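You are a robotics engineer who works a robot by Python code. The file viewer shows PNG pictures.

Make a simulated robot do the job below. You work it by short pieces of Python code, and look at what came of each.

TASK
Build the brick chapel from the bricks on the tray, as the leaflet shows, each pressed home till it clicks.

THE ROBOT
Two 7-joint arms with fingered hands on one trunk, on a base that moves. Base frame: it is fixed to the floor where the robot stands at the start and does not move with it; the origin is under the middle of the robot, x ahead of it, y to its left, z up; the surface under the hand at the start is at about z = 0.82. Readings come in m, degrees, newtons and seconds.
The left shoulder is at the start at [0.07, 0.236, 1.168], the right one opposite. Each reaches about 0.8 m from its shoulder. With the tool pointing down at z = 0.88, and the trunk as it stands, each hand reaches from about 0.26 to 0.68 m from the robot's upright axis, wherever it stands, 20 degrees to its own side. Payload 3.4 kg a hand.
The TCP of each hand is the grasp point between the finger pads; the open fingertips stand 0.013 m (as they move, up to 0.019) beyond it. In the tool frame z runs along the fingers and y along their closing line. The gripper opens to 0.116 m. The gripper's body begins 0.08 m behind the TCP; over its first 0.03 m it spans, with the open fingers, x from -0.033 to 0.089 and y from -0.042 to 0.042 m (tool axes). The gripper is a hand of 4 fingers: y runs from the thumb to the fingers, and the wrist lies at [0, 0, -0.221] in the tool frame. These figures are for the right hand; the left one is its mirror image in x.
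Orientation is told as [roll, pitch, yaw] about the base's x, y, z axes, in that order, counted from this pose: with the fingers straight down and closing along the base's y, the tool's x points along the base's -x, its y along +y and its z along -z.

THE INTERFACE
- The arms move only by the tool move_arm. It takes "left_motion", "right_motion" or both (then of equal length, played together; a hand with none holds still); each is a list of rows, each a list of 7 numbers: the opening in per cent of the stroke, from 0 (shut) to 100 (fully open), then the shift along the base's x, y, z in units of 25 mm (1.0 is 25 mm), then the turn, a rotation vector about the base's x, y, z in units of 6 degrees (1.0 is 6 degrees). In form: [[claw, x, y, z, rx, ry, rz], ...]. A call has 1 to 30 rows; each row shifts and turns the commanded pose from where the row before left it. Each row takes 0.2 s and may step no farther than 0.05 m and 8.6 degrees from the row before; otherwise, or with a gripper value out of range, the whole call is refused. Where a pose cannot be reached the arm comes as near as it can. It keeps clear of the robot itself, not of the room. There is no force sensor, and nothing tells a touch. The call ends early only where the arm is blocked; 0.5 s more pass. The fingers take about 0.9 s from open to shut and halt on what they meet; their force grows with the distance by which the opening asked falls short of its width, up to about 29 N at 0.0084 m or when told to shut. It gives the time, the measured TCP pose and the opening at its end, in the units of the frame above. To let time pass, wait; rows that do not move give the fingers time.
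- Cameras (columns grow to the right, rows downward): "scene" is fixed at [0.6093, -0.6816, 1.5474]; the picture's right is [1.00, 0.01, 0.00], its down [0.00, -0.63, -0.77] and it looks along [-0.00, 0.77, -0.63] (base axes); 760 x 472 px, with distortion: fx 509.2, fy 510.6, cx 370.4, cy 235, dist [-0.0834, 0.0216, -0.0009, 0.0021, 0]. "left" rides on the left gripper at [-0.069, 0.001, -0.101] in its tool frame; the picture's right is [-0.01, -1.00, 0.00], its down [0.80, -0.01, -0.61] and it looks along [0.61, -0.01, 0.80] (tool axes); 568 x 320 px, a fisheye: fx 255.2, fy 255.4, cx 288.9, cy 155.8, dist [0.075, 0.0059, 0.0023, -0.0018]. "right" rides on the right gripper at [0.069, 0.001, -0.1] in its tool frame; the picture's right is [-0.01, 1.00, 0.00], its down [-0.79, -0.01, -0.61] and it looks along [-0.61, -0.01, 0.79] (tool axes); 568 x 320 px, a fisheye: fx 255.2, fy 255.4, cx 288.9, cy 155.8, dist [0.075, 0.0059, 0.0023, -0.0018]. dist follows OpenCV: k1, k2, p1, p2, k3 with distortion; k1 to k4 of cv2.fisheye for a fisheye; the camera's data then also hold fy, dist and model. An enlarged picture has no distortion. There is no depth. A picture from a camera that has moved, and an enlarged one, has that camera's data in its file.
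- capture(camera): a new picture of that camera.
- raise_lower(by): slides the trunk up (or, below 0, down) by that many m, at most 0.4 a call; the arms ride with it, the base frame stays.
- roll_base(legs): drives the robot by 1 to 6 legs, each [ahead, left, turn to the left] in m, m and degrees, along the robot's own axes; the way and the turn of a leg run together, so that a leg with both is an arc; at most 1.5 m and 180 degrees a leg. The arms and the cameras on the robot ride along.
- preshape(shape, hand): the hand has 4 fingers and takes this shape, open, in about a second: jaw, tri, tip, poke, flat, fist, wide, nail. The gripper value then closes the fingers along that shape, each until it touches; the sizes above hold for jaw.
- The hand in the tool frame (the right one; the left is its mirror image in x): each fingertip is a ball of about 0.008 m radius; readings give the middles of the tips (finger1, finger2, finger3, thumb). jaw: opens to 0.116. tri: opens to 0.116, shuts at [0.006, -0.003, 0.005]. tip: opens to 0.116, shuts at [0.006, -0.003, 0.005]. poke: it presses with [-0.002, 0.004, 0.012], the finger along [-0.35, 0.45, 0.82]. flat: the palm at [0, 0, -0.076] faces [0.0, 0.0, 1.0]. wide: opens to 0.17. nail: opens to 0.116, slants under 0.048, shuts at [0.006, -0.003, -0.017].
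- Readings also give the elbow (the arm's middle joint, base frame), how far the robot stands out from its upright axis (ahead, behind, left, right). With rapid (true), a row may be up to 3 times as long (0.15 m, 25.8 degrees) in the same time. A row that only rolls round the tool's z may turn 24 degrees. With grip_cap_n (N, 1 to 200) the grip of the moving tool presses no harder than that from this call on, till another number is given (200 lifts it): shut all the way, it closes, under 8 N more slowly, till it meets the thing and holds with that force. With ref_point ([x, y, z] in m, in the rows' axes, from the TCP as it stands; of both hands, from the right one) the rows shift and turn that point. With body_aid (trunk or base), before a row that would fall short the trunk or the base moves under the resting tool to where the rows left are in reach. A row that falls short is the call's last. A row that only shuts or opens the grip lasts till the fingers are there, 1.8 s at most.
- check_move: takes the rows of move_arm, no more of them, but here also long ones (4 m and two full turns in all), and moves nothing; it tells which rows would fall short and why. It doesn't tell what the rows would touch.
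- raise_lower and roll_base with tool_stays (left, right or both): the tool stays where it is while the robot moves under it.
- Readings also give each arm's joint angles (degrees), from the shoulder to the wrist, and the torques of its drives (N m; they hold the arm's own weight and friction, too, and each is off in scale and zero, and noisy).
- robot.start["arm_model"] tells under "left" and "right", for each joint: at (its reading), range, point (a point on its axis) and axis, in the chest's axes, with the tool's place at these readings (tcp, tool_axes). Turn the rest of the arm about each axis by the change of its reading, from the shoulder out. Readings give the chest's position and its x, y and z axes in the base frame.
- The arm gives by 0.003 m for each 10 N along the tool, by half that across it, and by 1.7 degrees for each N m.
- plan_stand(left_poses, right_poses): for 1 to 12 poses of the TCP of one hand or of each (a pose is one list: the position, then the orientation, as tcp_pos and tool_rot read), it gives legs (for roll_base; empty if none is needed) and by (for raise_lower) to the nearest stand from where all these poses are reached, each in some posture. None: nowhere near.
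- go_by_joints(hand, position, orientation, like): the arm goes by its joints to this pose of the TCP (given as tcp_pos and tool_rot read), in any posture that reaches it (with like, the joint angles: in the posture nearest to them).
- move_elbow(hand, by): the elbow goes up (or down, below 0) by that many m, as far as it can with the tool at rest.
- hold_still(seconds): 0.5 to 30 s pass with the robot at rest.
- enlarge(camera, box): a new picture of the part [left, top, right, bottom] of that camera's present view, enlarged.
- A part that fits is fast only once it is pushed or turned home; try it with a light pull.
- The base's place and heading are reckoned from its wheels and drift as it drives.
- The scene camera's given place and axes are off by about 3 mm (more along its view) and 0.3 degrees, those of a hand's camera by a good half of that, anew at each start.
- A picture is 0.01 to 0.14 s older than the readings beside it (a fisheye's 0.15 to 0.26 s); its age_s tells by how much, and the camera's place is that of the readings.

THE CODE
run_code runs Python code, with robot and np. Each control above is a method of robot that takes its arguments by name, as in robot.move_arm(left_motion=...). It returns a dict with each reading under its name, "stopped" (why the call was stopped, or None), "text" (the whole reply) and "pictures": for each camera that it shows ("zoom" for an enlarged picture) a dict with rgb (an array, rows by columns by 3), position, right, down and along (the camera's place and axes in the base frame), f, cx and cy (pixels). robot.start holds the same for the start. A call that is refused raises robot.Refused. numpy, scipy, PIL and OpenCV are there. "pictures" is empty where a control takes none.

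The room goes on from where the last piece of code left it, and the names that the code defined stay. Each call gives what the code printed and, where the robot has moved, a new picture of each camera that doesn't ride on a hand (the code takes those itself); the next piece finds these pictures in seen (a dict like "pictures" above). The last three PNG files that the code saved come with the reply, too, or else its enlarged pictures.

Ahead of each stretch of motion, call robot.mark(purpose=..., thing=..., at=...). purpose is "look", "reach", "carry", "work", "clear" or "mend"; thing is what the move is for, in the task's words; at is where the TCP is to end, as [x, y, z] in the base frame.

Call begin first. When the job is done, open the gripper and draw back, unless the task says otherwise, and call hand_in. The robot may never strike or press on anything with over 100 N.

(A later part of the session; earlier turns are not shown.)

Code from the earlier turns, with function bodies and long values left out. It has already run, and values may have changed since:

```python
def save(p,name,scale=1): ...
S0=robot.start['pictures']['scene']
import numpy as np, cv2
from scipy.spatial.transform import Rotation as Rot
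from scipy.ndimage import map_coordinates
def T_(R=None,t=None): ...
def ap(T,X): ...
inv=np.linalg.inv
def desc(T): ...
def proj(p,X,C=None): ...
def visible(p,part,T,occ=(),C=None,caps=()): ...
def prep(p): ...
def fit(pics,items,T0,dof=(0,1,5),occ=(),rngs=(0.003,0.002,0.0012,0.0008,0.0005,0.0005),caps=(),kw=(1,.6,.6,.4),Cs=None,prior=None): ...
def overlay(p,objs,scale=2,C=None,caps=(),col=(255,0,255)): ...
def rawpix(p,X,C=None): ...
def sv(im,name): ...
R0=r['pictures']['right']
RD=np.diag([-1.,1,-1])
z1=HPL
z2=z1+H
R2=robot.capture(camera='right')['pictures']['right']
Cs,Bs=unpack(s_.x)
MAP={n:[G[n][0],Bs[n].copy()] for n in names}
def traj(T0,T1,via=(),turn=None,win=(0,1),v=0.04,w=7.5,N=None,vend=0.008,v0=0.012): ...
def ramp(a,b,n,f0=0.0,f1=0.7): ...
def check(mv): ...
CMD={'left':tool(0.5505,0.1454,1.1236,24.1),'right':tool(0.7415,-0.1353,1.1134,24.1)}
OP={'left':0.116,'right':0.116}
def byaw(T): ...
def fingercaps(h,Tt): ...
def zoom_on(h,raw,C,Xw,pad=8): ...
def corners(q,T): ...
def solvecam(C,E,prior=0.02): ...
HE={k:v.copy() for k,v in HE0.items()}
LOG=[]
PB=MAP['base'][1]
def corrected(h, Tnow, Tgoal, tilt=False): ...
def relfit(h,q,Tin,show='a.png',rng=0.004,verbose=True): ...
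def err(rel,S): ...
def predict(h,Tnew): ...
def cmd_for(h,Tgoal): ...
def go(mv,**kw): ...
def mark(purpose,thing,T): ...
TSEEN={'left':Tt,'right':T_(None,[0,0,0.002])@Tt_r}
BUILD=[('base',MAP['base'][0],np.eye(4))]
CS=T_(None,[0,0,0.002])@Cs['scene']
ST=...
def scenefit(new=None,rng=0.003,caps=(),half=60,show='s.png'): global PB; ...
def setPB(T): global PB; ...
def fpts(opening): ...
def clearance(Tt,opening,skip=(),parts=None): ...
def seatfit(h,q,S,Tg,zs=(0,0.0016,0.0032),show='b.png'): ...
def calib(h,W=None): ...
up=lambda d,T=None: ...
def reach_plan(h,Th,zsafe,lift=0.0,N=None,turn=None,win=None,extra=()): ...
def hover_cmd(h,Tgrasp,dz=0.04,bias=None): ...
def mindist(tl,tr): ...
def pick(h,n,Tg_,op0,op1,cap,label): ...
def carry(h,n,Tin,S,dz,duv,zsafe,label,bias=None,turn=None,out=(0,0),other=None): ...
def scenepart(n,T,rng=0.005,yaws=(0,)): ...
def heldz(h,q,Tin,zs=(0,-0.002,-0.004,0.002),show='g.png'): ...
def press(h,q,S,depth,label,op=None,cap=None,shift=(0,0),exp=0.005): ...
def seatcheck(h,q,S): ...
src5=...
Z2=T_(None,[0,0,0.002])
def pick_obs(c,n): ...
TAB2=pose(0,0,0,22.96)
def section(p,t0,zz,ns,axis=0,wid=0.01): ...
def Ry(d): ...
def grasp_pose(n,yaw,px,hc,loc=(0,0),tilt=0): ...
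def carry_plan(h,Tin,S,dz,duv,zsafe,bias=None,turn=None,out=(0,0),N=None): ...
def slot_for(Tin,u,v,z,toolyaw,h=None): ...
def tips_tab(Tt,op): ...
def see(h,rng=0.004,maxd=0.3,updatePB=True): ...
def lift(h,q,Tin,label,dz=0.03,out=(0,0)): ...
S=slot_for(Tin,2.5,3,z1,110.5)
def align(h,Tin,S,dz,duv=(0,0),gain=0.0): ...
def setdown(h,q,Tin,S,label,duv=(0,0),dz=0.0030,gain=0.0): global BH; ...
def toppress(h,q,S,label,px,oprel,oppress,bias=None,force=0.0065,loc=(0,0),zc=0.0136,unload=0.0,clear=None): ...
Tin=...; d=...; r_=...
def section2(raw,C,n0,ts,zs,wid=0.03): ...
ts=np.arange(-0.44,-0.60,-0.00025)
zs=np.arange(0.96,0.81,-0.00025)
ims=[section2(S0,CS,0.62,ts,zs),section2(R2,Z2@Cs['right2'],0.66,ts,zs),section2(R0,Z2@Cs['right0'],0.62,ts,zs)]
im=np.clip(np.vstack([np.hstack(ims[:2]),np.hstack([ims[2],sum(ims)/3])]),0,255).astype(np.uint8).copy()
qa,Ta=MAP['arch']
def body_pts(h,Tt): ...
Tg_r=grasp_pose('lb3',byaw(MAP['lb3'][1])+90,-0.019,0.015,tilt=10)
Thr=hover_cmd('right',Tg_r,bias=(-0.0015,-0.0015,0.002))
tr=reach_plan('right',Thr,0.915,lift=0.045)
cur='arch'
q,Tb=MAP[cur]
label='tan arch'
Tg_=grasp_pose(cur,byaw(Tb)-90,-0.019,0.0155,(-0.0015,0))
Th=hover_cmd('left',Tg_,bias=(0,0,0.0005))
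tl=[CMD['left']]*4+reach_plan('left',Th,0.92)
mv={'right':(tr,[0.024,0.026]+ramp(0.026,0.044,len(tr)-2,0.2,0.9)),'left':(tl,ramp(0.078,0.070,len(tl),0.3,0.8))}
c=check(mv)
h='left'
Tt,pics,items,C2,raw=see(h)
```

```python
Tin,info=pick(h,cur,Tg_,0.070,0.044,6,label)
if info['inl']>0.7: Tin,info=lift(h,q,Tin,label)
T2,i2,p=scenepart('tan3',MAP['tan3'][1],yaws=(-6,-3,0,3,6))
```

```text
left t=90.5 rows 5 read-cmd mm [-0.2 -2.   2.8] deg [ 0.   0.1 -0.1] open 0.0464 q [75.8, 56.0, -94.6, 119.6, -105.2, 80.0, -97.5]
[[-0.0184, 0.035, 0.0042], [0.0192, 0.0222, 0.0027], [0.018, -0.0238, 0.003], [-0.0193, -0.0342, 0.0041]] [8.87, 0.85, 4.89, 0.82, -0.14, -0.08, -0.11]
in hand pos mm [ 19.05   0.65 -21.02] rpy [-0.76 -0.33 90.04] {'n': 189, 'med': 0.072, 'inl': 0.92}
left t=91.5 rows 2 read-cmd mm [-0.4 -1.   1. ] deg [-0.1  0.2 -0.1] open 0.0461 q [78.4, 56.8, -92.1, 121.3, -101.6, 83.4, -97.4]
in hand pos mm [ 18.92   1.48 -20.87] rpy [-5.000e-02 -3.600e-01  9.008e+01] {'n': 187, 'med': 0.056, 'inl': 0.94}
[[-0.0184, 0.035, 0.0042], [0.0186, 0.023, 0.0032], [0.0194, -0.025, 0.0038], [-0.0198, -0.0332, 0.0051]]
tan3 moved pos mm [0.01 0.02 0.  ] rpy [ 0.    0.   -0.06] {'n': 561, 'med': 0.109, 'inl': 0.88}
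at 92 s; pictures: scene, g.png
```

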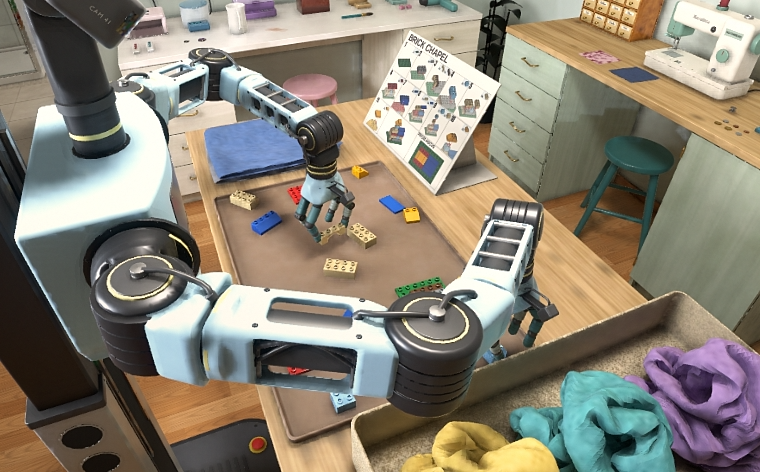

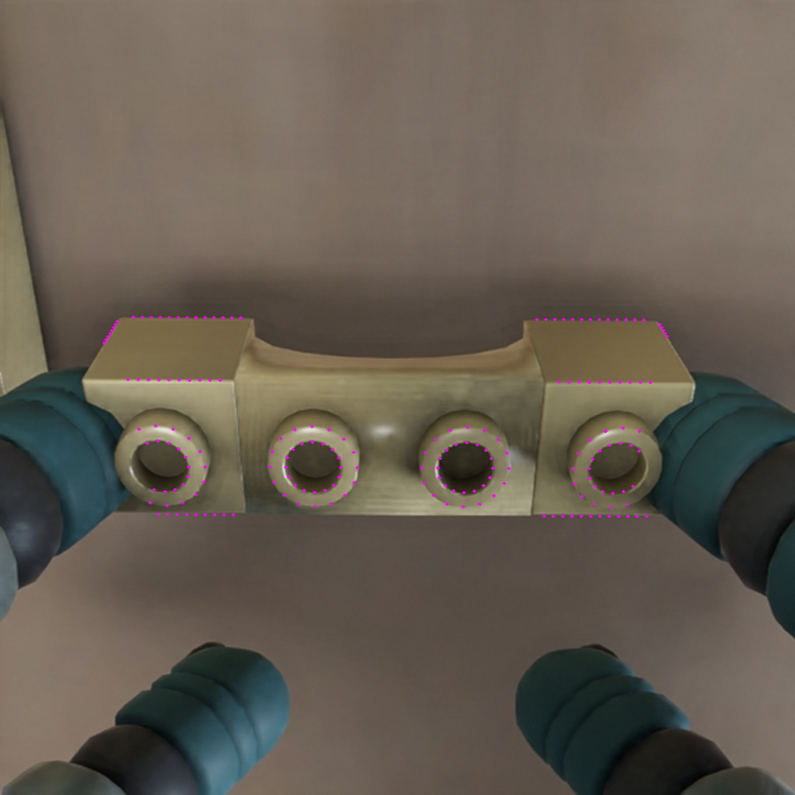

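```python
S=slot_for(Tin,1.5,3,z1,-69.5); print(desc(S))
Tg,Tin,rel=carry(h,cur,Tin,S,0.011,(-0.004,0),0.895,label,bias=(0,-0.0025,0))
def seatof(h,n,Tg,occ=()):
    _,qq,S_=[b for b in BUILD if b[0]==n][0]
    raw=robot.capture(camera=h)['pictures'][h]; C=HE[h]; caps=fingercaps(h,np.eye(4))
    p=zoom_on(h,raw,C,corners(qq,Tg@S_),pad=8); oc=[(a,Tg@b) for m,a,b in BUILD if m!=n]+list(occ)
    best=None
    for dz in(0,0.0018,0.0036):
        T,i=fit([p],[(qq,np.eye(4))],Tg@T_(None,[0,0,dz])@S_,dof=(0,1,2),occ=oc,caps=caps,rngs=(0.0008,0.0006,0.0004,0.0004),kw=(1,.5,.8,0))
        if best is None or i['inl']>best[1]['inl']: best=(T,i)
    print('seat of',n,best[1],end=' '); return err(inv(Tg)@best[0],S_)
seatof(h,'brown',Tg,[(q,Tin)])
```

```text
pos mm [-56.    0.    6.4] rpy [ 0.  0. 90.]
left t=95.0 rows 10 read-cmd mm [-0.8 -0.2  2.9] deg [0.1 0.  0.2] open 0.0449 q [79.6, 8.0, -91.1, 68.6, -99.1, 83.8, -122.0]
build {'n': 1512, 'med': 0.097, 'inl': 0.82} tcp-cmd mm [ 0.16 -2.69 -0.01] rot [-0.53 -0.34  0.04]
held {'n': 173, 'med': 0.071, 'inl': 0.92} in hand pos mm [ 18.92   1.54 -21.28] rpy [-3.600e-01 -5.000e-02  9.001e+01]
off slot (u,v,z) mm [-3.53  0.2  10.79] rot deg [ 0.18 -0.97 -0.03]
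[13.98, -0.5, 5.42, 0.6, 0.0, -0.11, -0.09] [[-0.0184, 0.035, 0.0042], [0.0188, 0.0215, 0.0036], [0.0192, -0.0235, 0.0032], [-0.0198, -0.0332, 0.0051]]
seat of brown {'n': 267, 'med': 0.082, 'inl': 0.74} off slot (u,v,z) mm [0.43 0.01 1.13] rot deg [-0. -0.  0.]
at 95 s; pictures: scene, a.png
```

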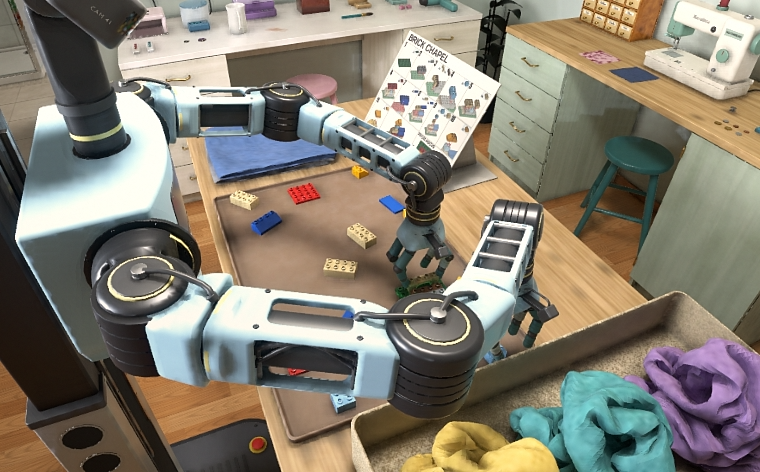

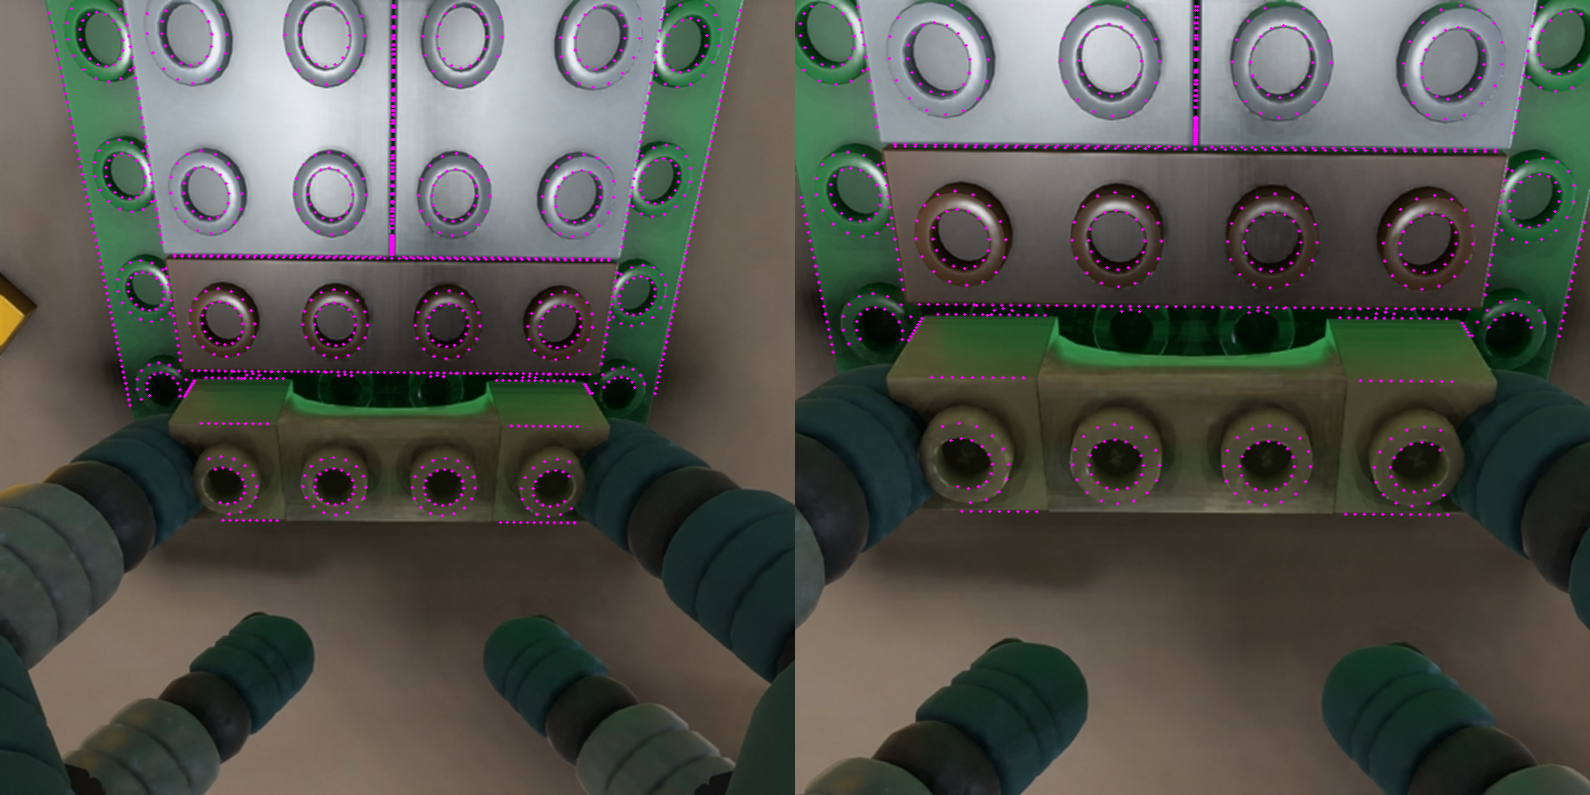

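```python
def zscan(h,qq,S_,Tg,occ=(),zs=np.arange(-0.001,0.0046,0.00025),p=None,caps=None):
    if p is None:
        raw=robot.capture(camera=h)['pictures'][h]; C=HE[h]; caps=fingercaps(h,np.eye(4))
        p=zoom_on(h,raw,C,corners(qq,Tg@S_),pad=8)
    oc=[(a,Tg@b) for m,a,b in BUILD if b is not S_]+list(occ)
    v=visible(p,qq,Tg@T_(None,[0,0,0.0005])@S_,oc,None,caps or ())&(qq.K<3)&(qq.X[:,2]>0.002); out=[]
    g=prep(p); gx=cv2.Sobel(g,cv2.CV_32F,1,0)/8; gy=cv2.Sobel(g,cv2.CV_32F,0,1)/8
    for z_ in zs:
        T=Tg@T_(None,[0,0,z_])@S_; Xw=ap(T,qq.X[v]); uv=proj(p,Xw); tn=proj(p,Xw+qq.Tn[v]@T[:3,:3].T*1e-4)-uv; tn/=np.linalg.norm(tn,axis=1)[:,None]
        f=lambda a: np.stack([map_coordinates(a[...,c],[uv[:,1],uv[:,0]],order=1) for c in range(3)],1)
        out.append(np.sqrt(np.linalg.norm(-tn[:,1:]*f(gx)+tn[:,:1]*f(gy),axis=1)).mean())
    out=np.array(out); print('height scan: best %.2f mm'%(zs[out.argmax()]*1000),'score at 0/1/2/3/4:',np.round(np.interp([0,.001,.002,.003,.004],zs,out),2),'n',v.sum())
    return zs[out.argmax()],p
for n in ['brown','gray2','gray3']:
    _,qq,S_=[b for b in BUILD if b[0]==n][0]; zz,p=zscan(h,qq,S_,Tg,[(q,Tin)])
    if n=='brown': save(p,'b.png',2)
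```

```text
height scan: best 0.00 mm score at 0/1/2/3/4: [3.91 3.01 3.02 3.06 2.33] n 278
height scan: best 0.00 mm score at 0/1/2/3/4: [3.91 3.33 3.48 3.52 3.45] n 147
height scan: best 0.00 mm score at 0/1/2/3/4: [3.79 3.1  3.31 3.31 3.19] n 152
at 95 s; pictures: b.png
```

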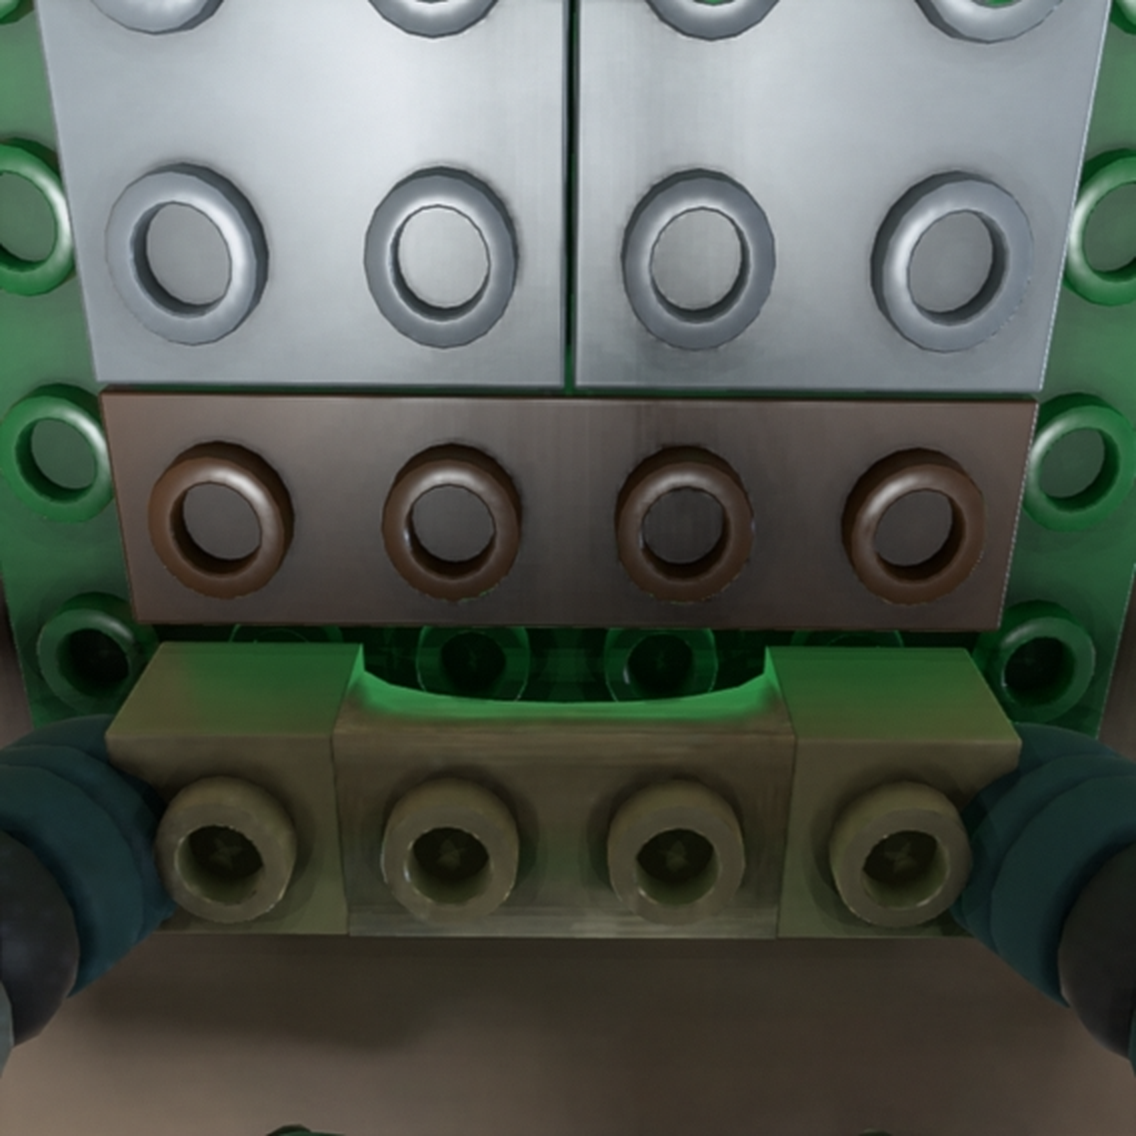

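```python
def seatcheck(h,q,S):
    Tg,_,_,_=relfit(h,None,None,rng=0.003,show=None,extra=[(q,T_(None,[0,0,0.002])@S)])
    zz,p=zscan(h,q,S,Tg)
    T=Tg@T_(None,[0,0,zz])@S
    sv(overlay(p,[(q,T)]+[(a,Tg@b) for m,a,b in BUILD],1.6,caps=fingercaps(h,np.eye(4))),'b.png')
    print('in hand',desc(inv(T_(RD))@T)); print(ST[h+'_joint torques'],ST[h+'_fingertips'])
    return Tg,T,zz,None
Tg,Tin,rel,d,r_=setdown(h,q,Tin,S,label,(-0.0002,0),gain=0.5)
if np.hypot(d[0],d[1])<0.8 and abs(r_[2])<1:
    Tg,Tin,zz,_=press(h,q,S,0.007,label,exp=0.002)
```

```text
left t=96.0 rows 3 read-cmd mm [-1.9 -1.9  2.9] deg [0.2 0.3 0.1] open 0.0447 q [79.0, 6.2, -91.7, 66.3, -99.3, 83.7, -122.4]
build {'n': 1592, 'med': 0.087, 'inl': 0.8} tcp-cmd mm [ 0.01 -2.89  1.47] rot [ 0.12  0.3  -0.02]
held {'n': 161, 'med': 0.035, 'inl': 0.86} in hand pos mm [ 19.53   1.43 -20.69] rpy [-1.2   0.28 90.36]
off slot (u,v,z) mm [ 0.28 -0.47  4.78] rot deg [-0.6  -0.5   0.29]
[13.45, -1.07, 4.62, 0.53, -0.17, -0.16, -0.11] [[-0.0195, 0.0356, 0.0047], [0.0191, 0.0211, 0.0027], [0.0187, -0.0221, 0.003], [-0.0198, -0.0332, 0.0051]]
left t=96.9 rows 2 read-cmd mm [-1.1 -0.6  4.2] deg [ 0.1 -0.   0.1] open 0.0453 q [78.4, 6.2, -92.0, 66.0, -99.6, 82.8, -122.7]
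build {'n': 951, 'med': 0.122, 'inl': 0.79} tcp-cmd mm [ 1.73 -4.26 11.14] rot [ 2.96  0.44 -0.26]
height scan: best 4.00 mm score at 0/1/2/3/4: [1.87 1.86 1.94 1.99 2.27] n 141
in hand pos mm [ 18.51   0.5  -23.33] rpy [-3.41  0.55 90.29]
[11.52, 0.05, 3.66, 0.41, -0.2, -0.23, -0.02] [[-0.0189, 0.035, 0.0051], [0.0193, 0.0204, 0.0028], [0.0187, -0.0221, 0.003], [-0.0194, -0.0337, 0.0056]]
at 97 s; pictures: scene, a.png, b.png
```

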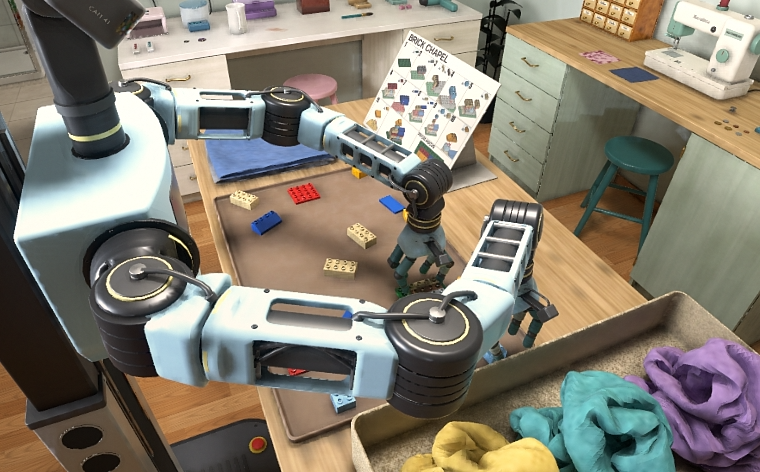

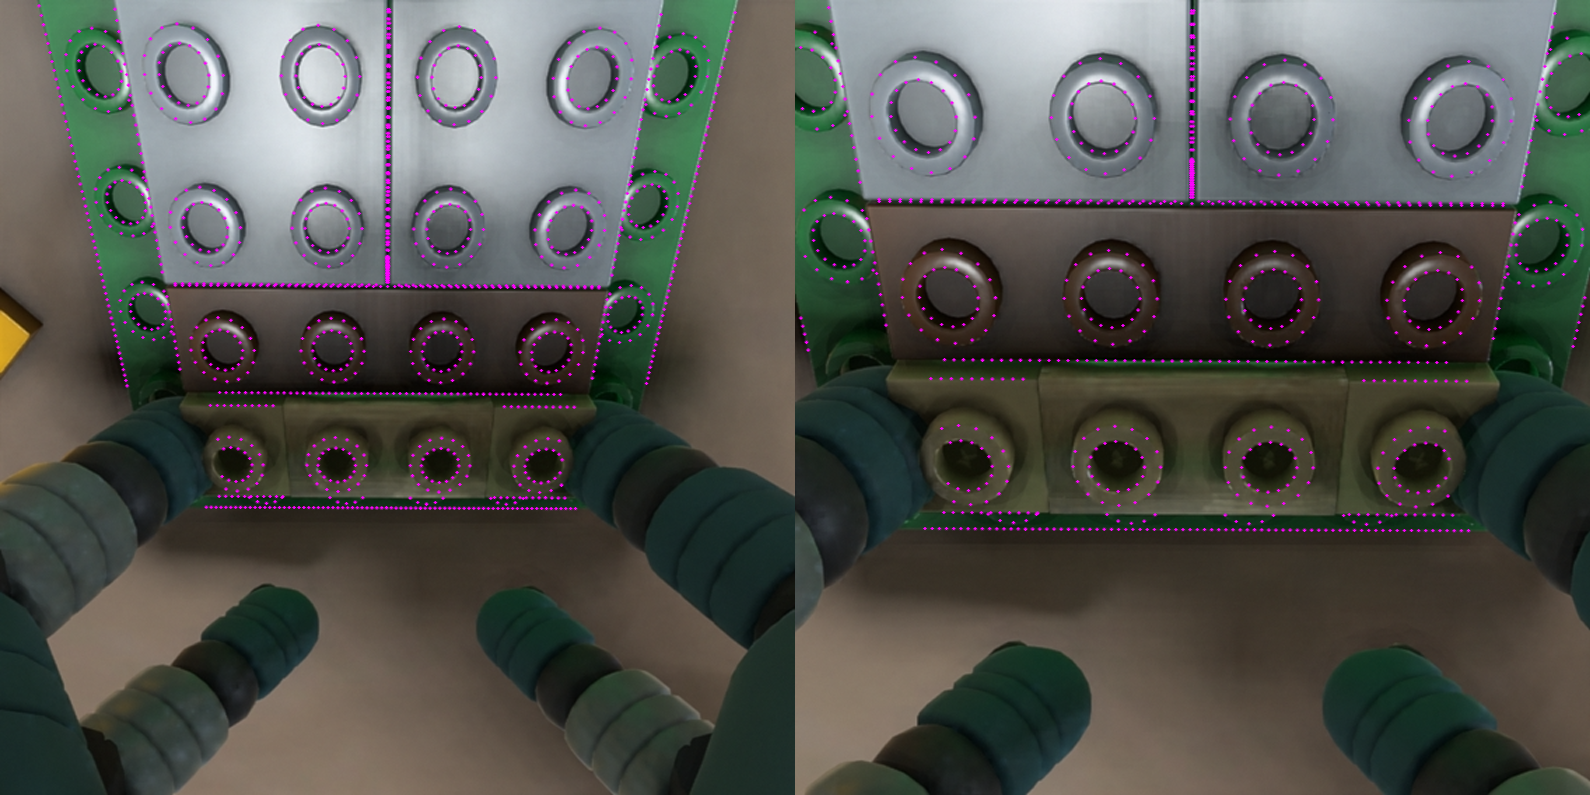

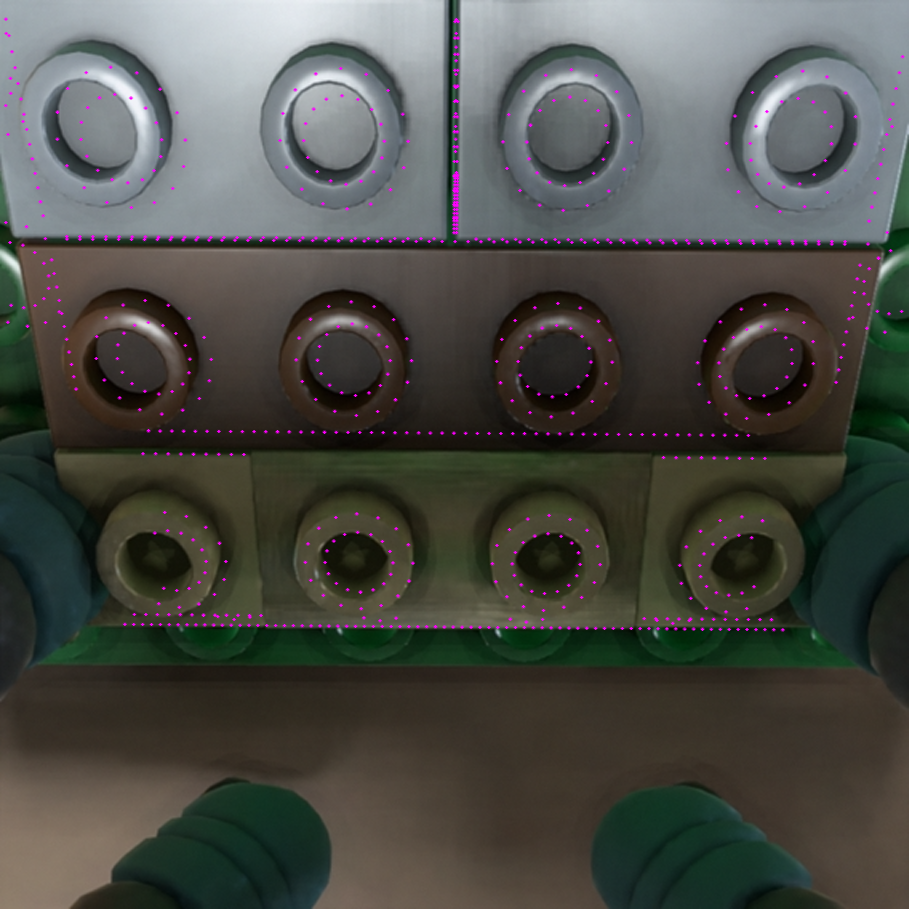

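```python
src5=src5.replace("""        T1,i1=fit([pw],items,T1,dof=range(6),occ=occ,caps=caps,rngs=(0.0015,0.001,0.001,0.0008,0.0006,0.0005))
        if best is None or i1['inl']>best[1]: best=(T1,i1['inl'])
        if i1['inl']>0.8: break
    Tg=best[0]
""","""        T1,i1=fit([pw],items,T1,dof=(0,1,2,5),occ=occ,caps=caps,rngs=(0.0012,0.001,0.0008,0.0006))
        sc_=edgescore(pw,items,T1,occ,caps)
        if best is None or sc_>best[1]: best=(T1,sc_)
    Tg,_=fit([pw],items,best[0],dof=range(6),occ=occ,caps=caps,rngs=(0.0008,0.0006,0.0005))
""").replace("dzs=(0,0.002,-0.002,0.004,0.006,0.008)","dzs=(0,0.002,-0.002,0.004)")
src5+='''
def edgescore(p,items,T,occ,caps):
    g=prep(p)
    if '_gx' not in p: p['_gx']=cv2.Sobel(g,cv2.CV_32F,1,0)/8; p['_gy']=cv2.Sobel(g,cv2.CV_32F,0,1)/8
    Xs=[];Ts=[]
    for k,(q,Tq) in enumerate(items):
        v=visible(p,q,T@Tq,list(occ)+[(a,T@b) for j,(a,b) in enumerate(items) if j!=k],None,caps)
        Xs.append(ap(T@Tq,q.X[v]));Ts.append(q.Tn[v]@(T@Tq)[:3,:3].T)
    Xw=np.concatenate(Xs);Tw=np.concatenate(Ts);uv=proj(p,Xw);tn=proj(p,Xw+Tw*1e-4)-uv;tn/=np.linalg.norm(tn,axis=1)[:,None]+1e-12
    f=lambda a: np.stack([map_coordinates(a[...,c],[uv[:,1],uv[:,0]],order=1) for c in range(3)],1)
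    return float(np.sqrt(np.linalg.norm(-tn[:,1:]*f(p['_gx'])+tn[:,:1]*f(p['_gy']),axis=1)).mean())
'''
exec(src5)
LOG.pop(); TSEEN[h]=T_(CMD[h][:3,:3],CMD[h][:3,3]+[0,-0.0029,0.003])
import time; t0=time.time()
Tg,Tin,zz,_=seatcheck(h,q,S); print(time.time()-t0)
```

```text
build {'n': 1489, 'med': 0.092, 'inl': 0.79} tcp-cmd mm [ 0.66 -2.53  2.16] rot [-0.01  0.12 -0.07]
height scan: best 0.25 mm score at 0/1/2/3/4: [3.26 2.41 1.6  1.8  1.82] n 163
in hand pos mm [ 19.27   1.12 -18.98] rpy [-0.52 -0.2  90.12]
[11.52, 0.05, 3.66, 0.41, -0.2, -0.23, -0.02] [[-0.0189, 0.035, 0.0051], [0.0193, 0.0204, 0.0028], [0.0187, -0.0221, 0.003], [-0.0194, -0.0337, 0.0056]]
24.294592142105103
at 97 s; pictures: b.png
```

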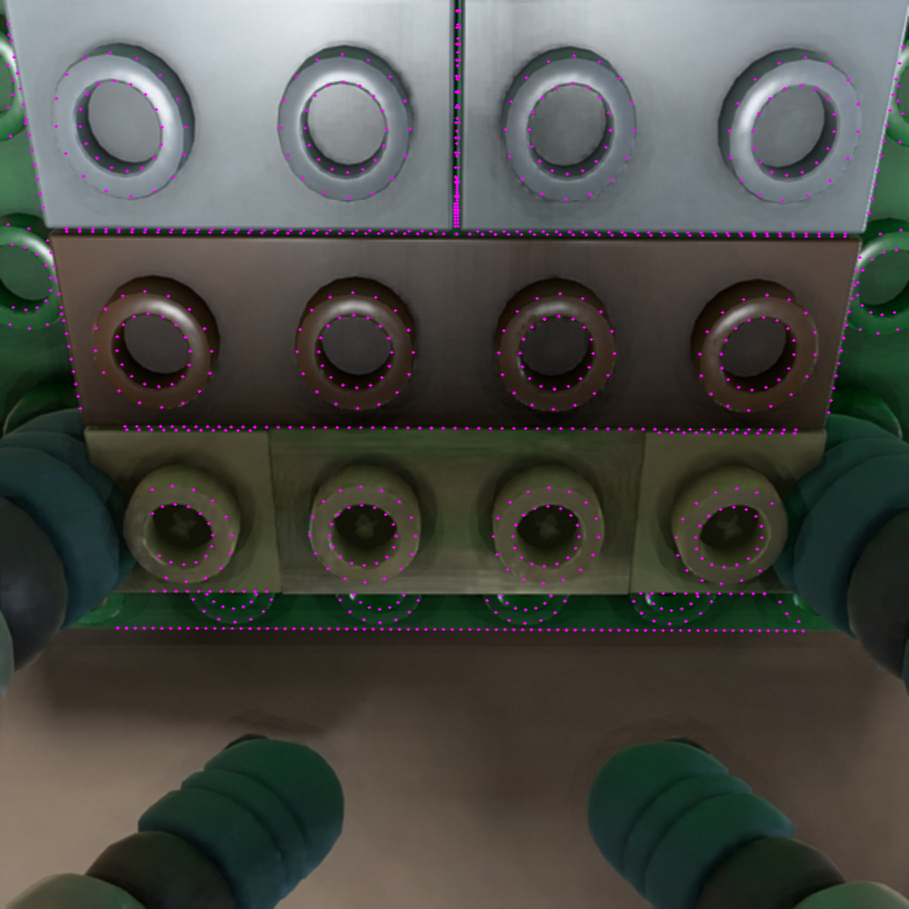

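```python
BUILD.append((cur,q,S)); setPB(PB)
Tt,pics,items,C2,raw=see('right'); save(raw,'r.png',2)
Tg_l=grasp_pose('tan3',byaw(MAP['tan3'][1])-90,0.019,0.015,tilt=8); print(clearance(Tg_l,0.076,['tan3']))
Thl=hover_cmd('left',Tg_l,bias=(0,-0.002,0.0005))
def release_rows(h,op,rise=0.0015): 
    T=T_(None,[0,0,rise])@CMD[h]; return [T],[op]
def after(h,T,fn):
    old=CMD[h]; CMD[h]=T
    try: return fn()
    finally: CMD[h]=old
t0_,o0_=release_rows('left',0.076)
tl=t0_+after('left',t0_[-1],lambda: reach_plan('left',Thl,0.91,lift=0.045))
Tc=corrected('right',TSEEN['right'],Tg_r); print(desc(Tc))
print(check({'left':(tl,0.076)}))
```

```text
seen ['lb3', 'tan1'] med px 0.28 tcp-cmd mm [-0.84 -3.36  1.81] rot [-0.31  0.14 -0.52] plate moved [-0.03 -0.34  0.09]
[(np.float64(58.1), 'tan2'), (np.float64(71.5), 'os1'), (np.float64(74.2), 'btile')]
pos mm [ 840.16 -152.14  843.42] rpy [-180.    -10.    -60.72]
every row is in reach (19 rows)
at 97 s; pictures: scene, r.png
```

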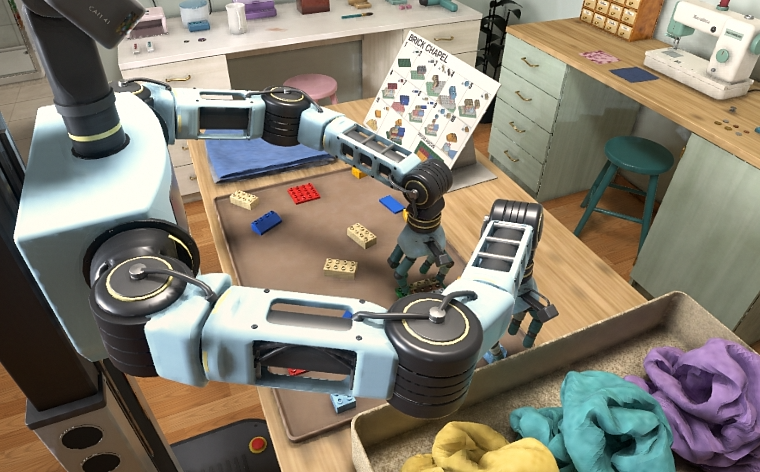

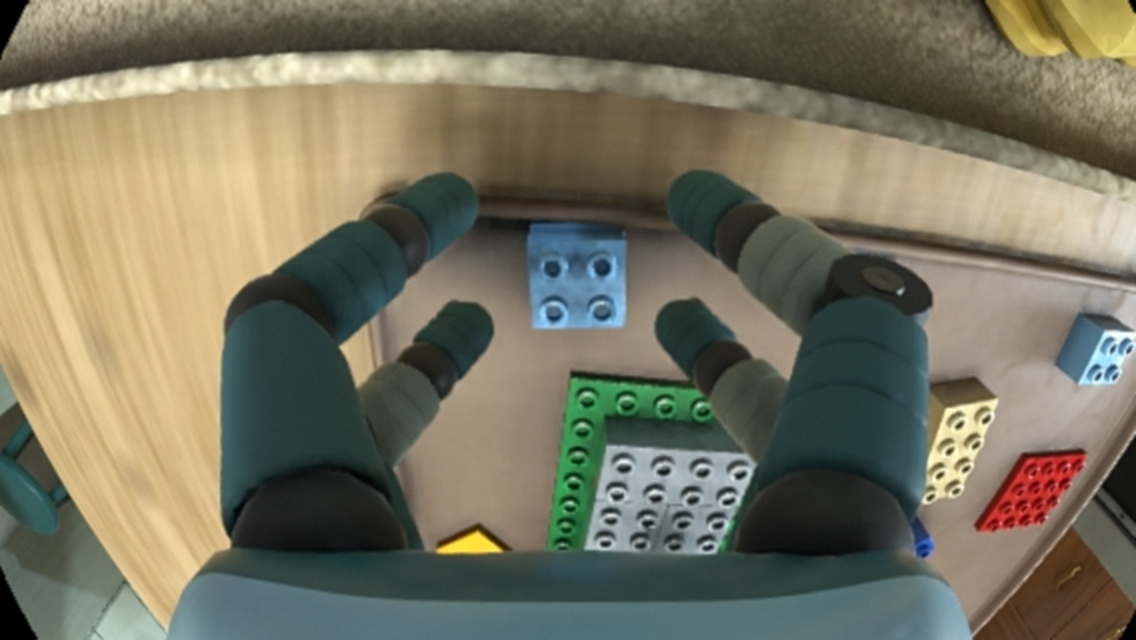

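```python
h='right'; cur='lb3'; q,Tb=MAP[cur]; label='light blue 2x2 brick'
tr=[CMD[h]]*8+traj(CMD[h],Tc,via=[Tc[:3,3]+[0,0,0.026]],vend=0.005,v=0.016)
opr=[0.044]*(len(tr)+1); tr=tr+[Tc]*6; opr+= [0.012]*5
mv={'left':(tl,0.076),'right':(tr,opr)}; c=check(mv); print(c,mindist(tl,tr)); assert c.startswith('every')
mark('reach',label,Tc); go(mv,grip_cap_n=6)
print(ST[h+'_fingertips'],ST[h+'_joint torques'])
Tin,info=heldz(h,q,inv(Tg_r)@Tb,zs=(-0.001,0.001,-0.003))
```

```text
every row is in reach (19 rows) 0.227
left t=102.0 rows 19 read-cmd mm [-0.2 -0.5  1.6] deg [-0.3  0.2 -0.1] open 0.0779 q [76.8, 45.6, -85.9, 104.7, -107.9, 85.0, -14.7]
right t=102.0 rows 19 read-cmd mm [-2.   0.5  2.7] deg [ 0.   0.1 -0.3] open 0.0132 q [81.4, 33.6, -96.3, 73.9, -102.0, 83.3, 37.5]
[[0.0191, 0.0142, 0.0035], [-0.0191, 0.0189, 0.0059], [-0.0188, -0.0185, 0.0059], [0.0188, -0.0139, 0.0048]] [14.75, 1.07, 5.49, -0.45, -0.19, 0.04, -0.01]
in hand pos mm [ 20.61  -1.06 -20.24] rpy [  9.7   -0.35 -90.04] {'n': 248, 'med': 0.045, 'inl': 0.95}
at 102 s; pictures: scene, g.png
```

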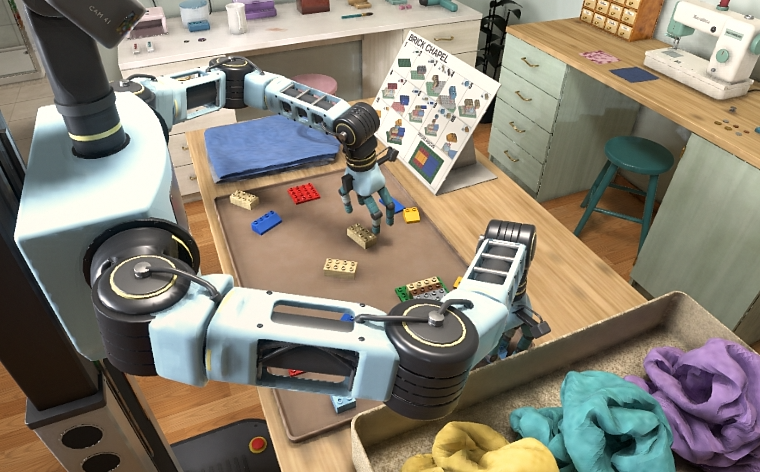

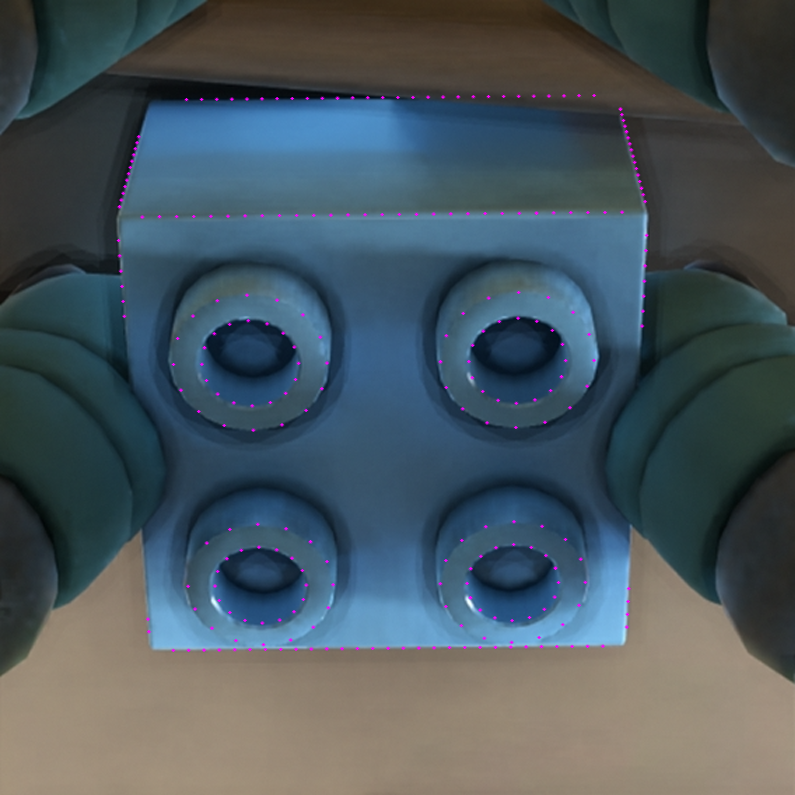

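```python
S=slot_for(Tin,6,4,z2,110.5); print(desc(S))
Tg,Tin,rel=carry(h,cur,Tin,S,0.010,(0,0),0.912,label,bias=(-0.0012,-0.002,0.0005))
```

```text
pos mm [16.  16.  25.6] rpy [ 0.  0. 90.]
right t=105.0 rows 8 read-cmd mm [-1.6  0.9 -0. ] deg [-0.1  0.1  0.1] open 0.0128 q [83.6, 22.0, -93.8, 77.6, -99.7, 91.3, 59.4]
build {'n': 1703, 'med': 0.099, 'inl': 0.81} tcp-cmd mm [-1.61 -0.99 -1.1 ] rot [-0.23  0.29 -0.17]
held {'n': 260, 'med': 0.045, 'inl': 0.98} in hand pos mm [ 20.61  -1.29 -18.91] rpy [  9.87  -0.76 -90.18]
off slot (u,v,z) mm [-1.27  0.12  9.67] rot deg [ 0.43 -0.25 -0.24]
[15.68, -0.16, 6.37, -0.37, -0.19, 0.23, -0.09] [[0.0191, 0.0142, 0.0035], [-0.0202, 0.0168, 0.0061], [-0.0187, -0.018, 0.0063], [0.0188, -0.0139, 0.0048]]
at 105 s; pictures: scene, a.png
```

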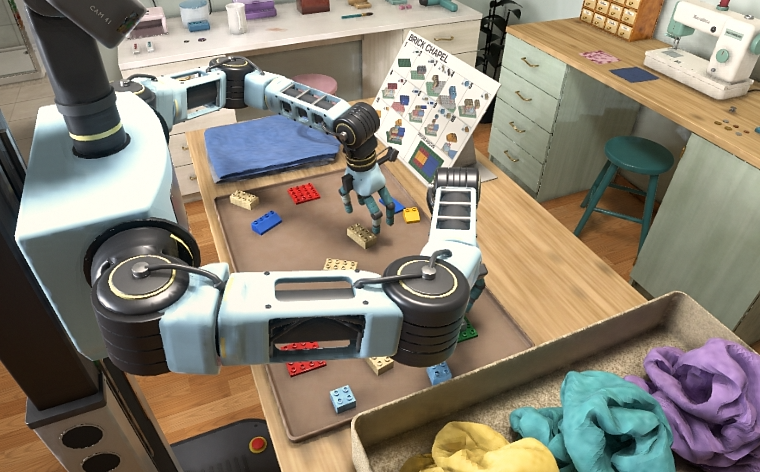

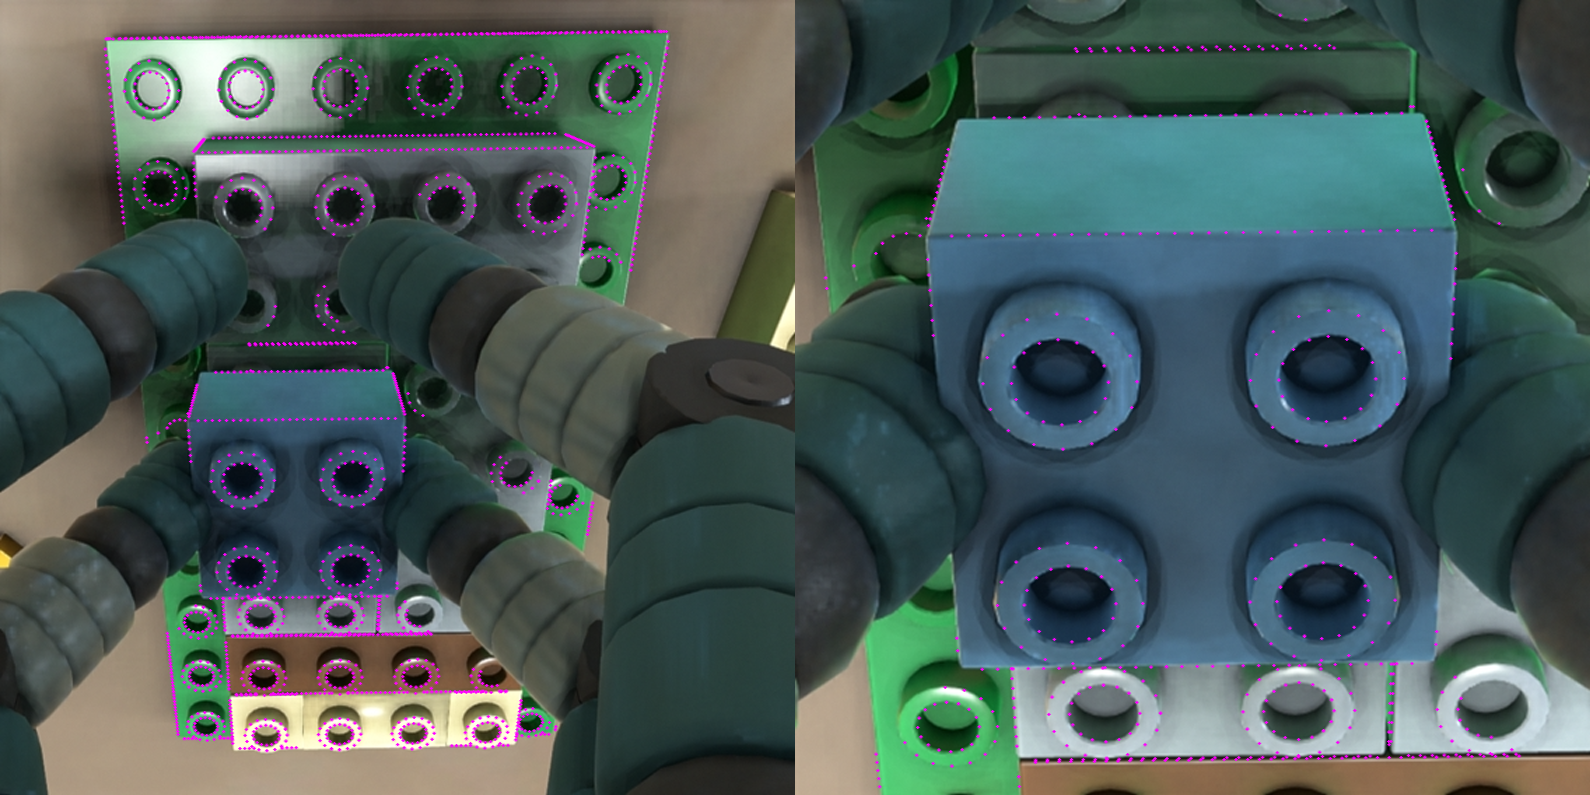

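```python
Tg,Tin,rel,d,r_=setdown(h,q,Tin,S,label,(0,0),dz=0.0025)
if np.hypot(d[0],d[1])<0.8 and abs(r_[2])<1.2:
    Tg,Tin,zz,_=toppress(h,q,S,label,-0.019,0.044,0.006,force=0.004)
```

```text
right t=106.2 rows 3 read-cmd mm [-1.9 -0.1  1. ] deg [-0.1  0.1 -0.1] open 0.0128 q [83.0, 22.2, -94.2, 77.5, -100.1, 90.6, 59.3]
build {'n': 1829, 'med': 0.104, 'inl': 0.81} tcp-cmd mm [-1.54 -1.39 -0.19] rot [-0.34  0.29 -0.4 ]
held {'n': 254, 'med': 0.079, 'inl': 0.95} in hand pos mm [ 20.54  -1.36 -18.87] rpy [  9.71  -0.66 -90.25]
off slot (u,v,z) mm [0.53 0.1  3.42] rot deg [ 0.3  -0.51 -0.31]
[15.21, 0.67, 6.49, -0.46, -0.18, 0.14, -0.1] [[0.0191, 0.0142, 0.0035], [-0.0202, 0.0168, 0.0061], [-0.0194, -0.0174, 0.0059], [0.0188, -0.0139, 0.0048]]
right t=109.1 rows 9 read-cmd mm [-2.6  0.4  4.2] deg [0.2 0.2 0. ] open 0.01 q [83.8, 22.3, -93.4, 77.5, -99.5, 91.5, 59.0]
build {'n': 1477, 'med': 0.109, 'inl': 0.77} tcp-cmd mm [-2.37 -0.87  4.61] rot [ 0.01  0.44 -0.41]
height scan: best 4.00 mm score at 0/1/2/3/4: [2.   1.84 1.85 1.6  2.67] n 91
in hand pos mm [ 21.79  -0.71 -29.88] rpy [  9.83  -0.44 -89.89]
[11.4, 0.7, 4.05, -0.12, -0.15, -0.14, 0.04] [[0.0193, 0.0062, 0.0025], [-0.0185, 0.0151, 0.0038], [-0.0192, -0.0137, 0.0038], [0.0186, -0.0079, 0.0035]]
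at 109 s; pictures: scene, a.png, b.png
```

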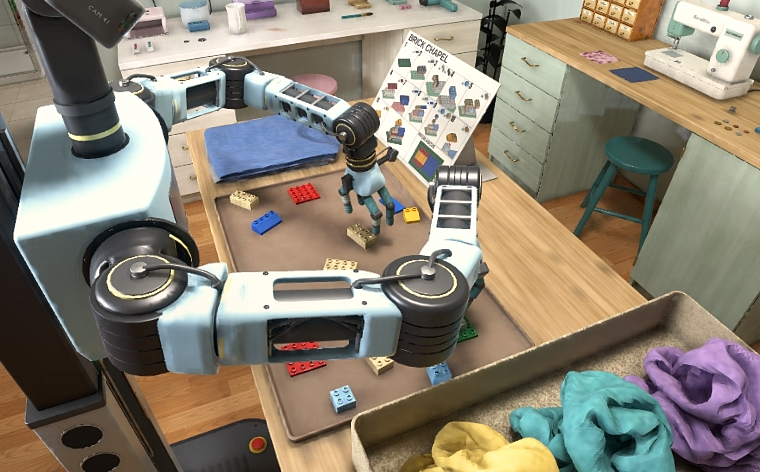

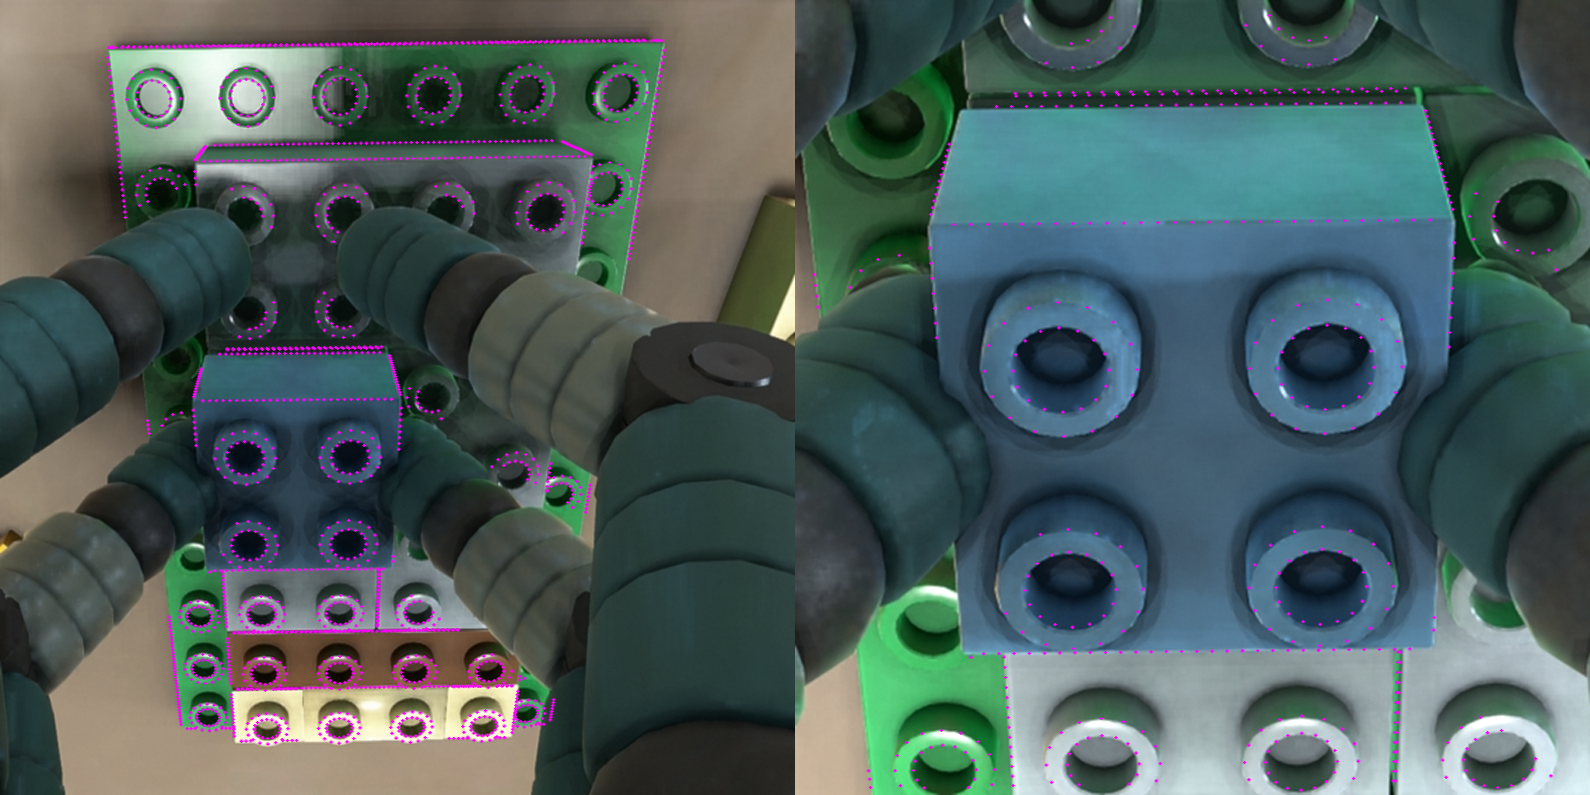

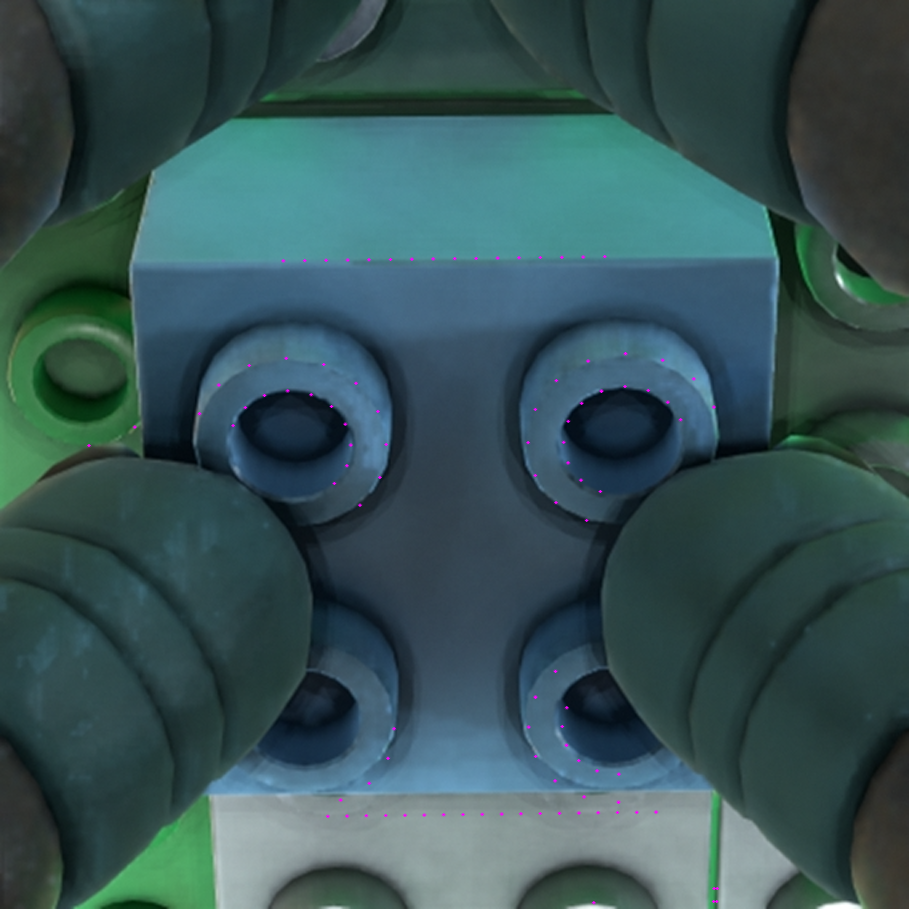

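```python
T,d,r_=seatfit(h,q,S,Tg,zs=(0.002,0.003,0.004),show=None)
if np.hypot(d[0],d[1])<0.7:
    Tg,Tin,zz,_=press(h,q,S,0.005,label,exp=0.002)
```

```text
seat {'n': 86, 'med': 0.039, 'inl': 0.92} top off slot (u,v,z) mm [-0.99  0.    1.15] rot deg [-0.64 -2.5   0.04]
at 109 s; pictures: 548_zoom.png
```

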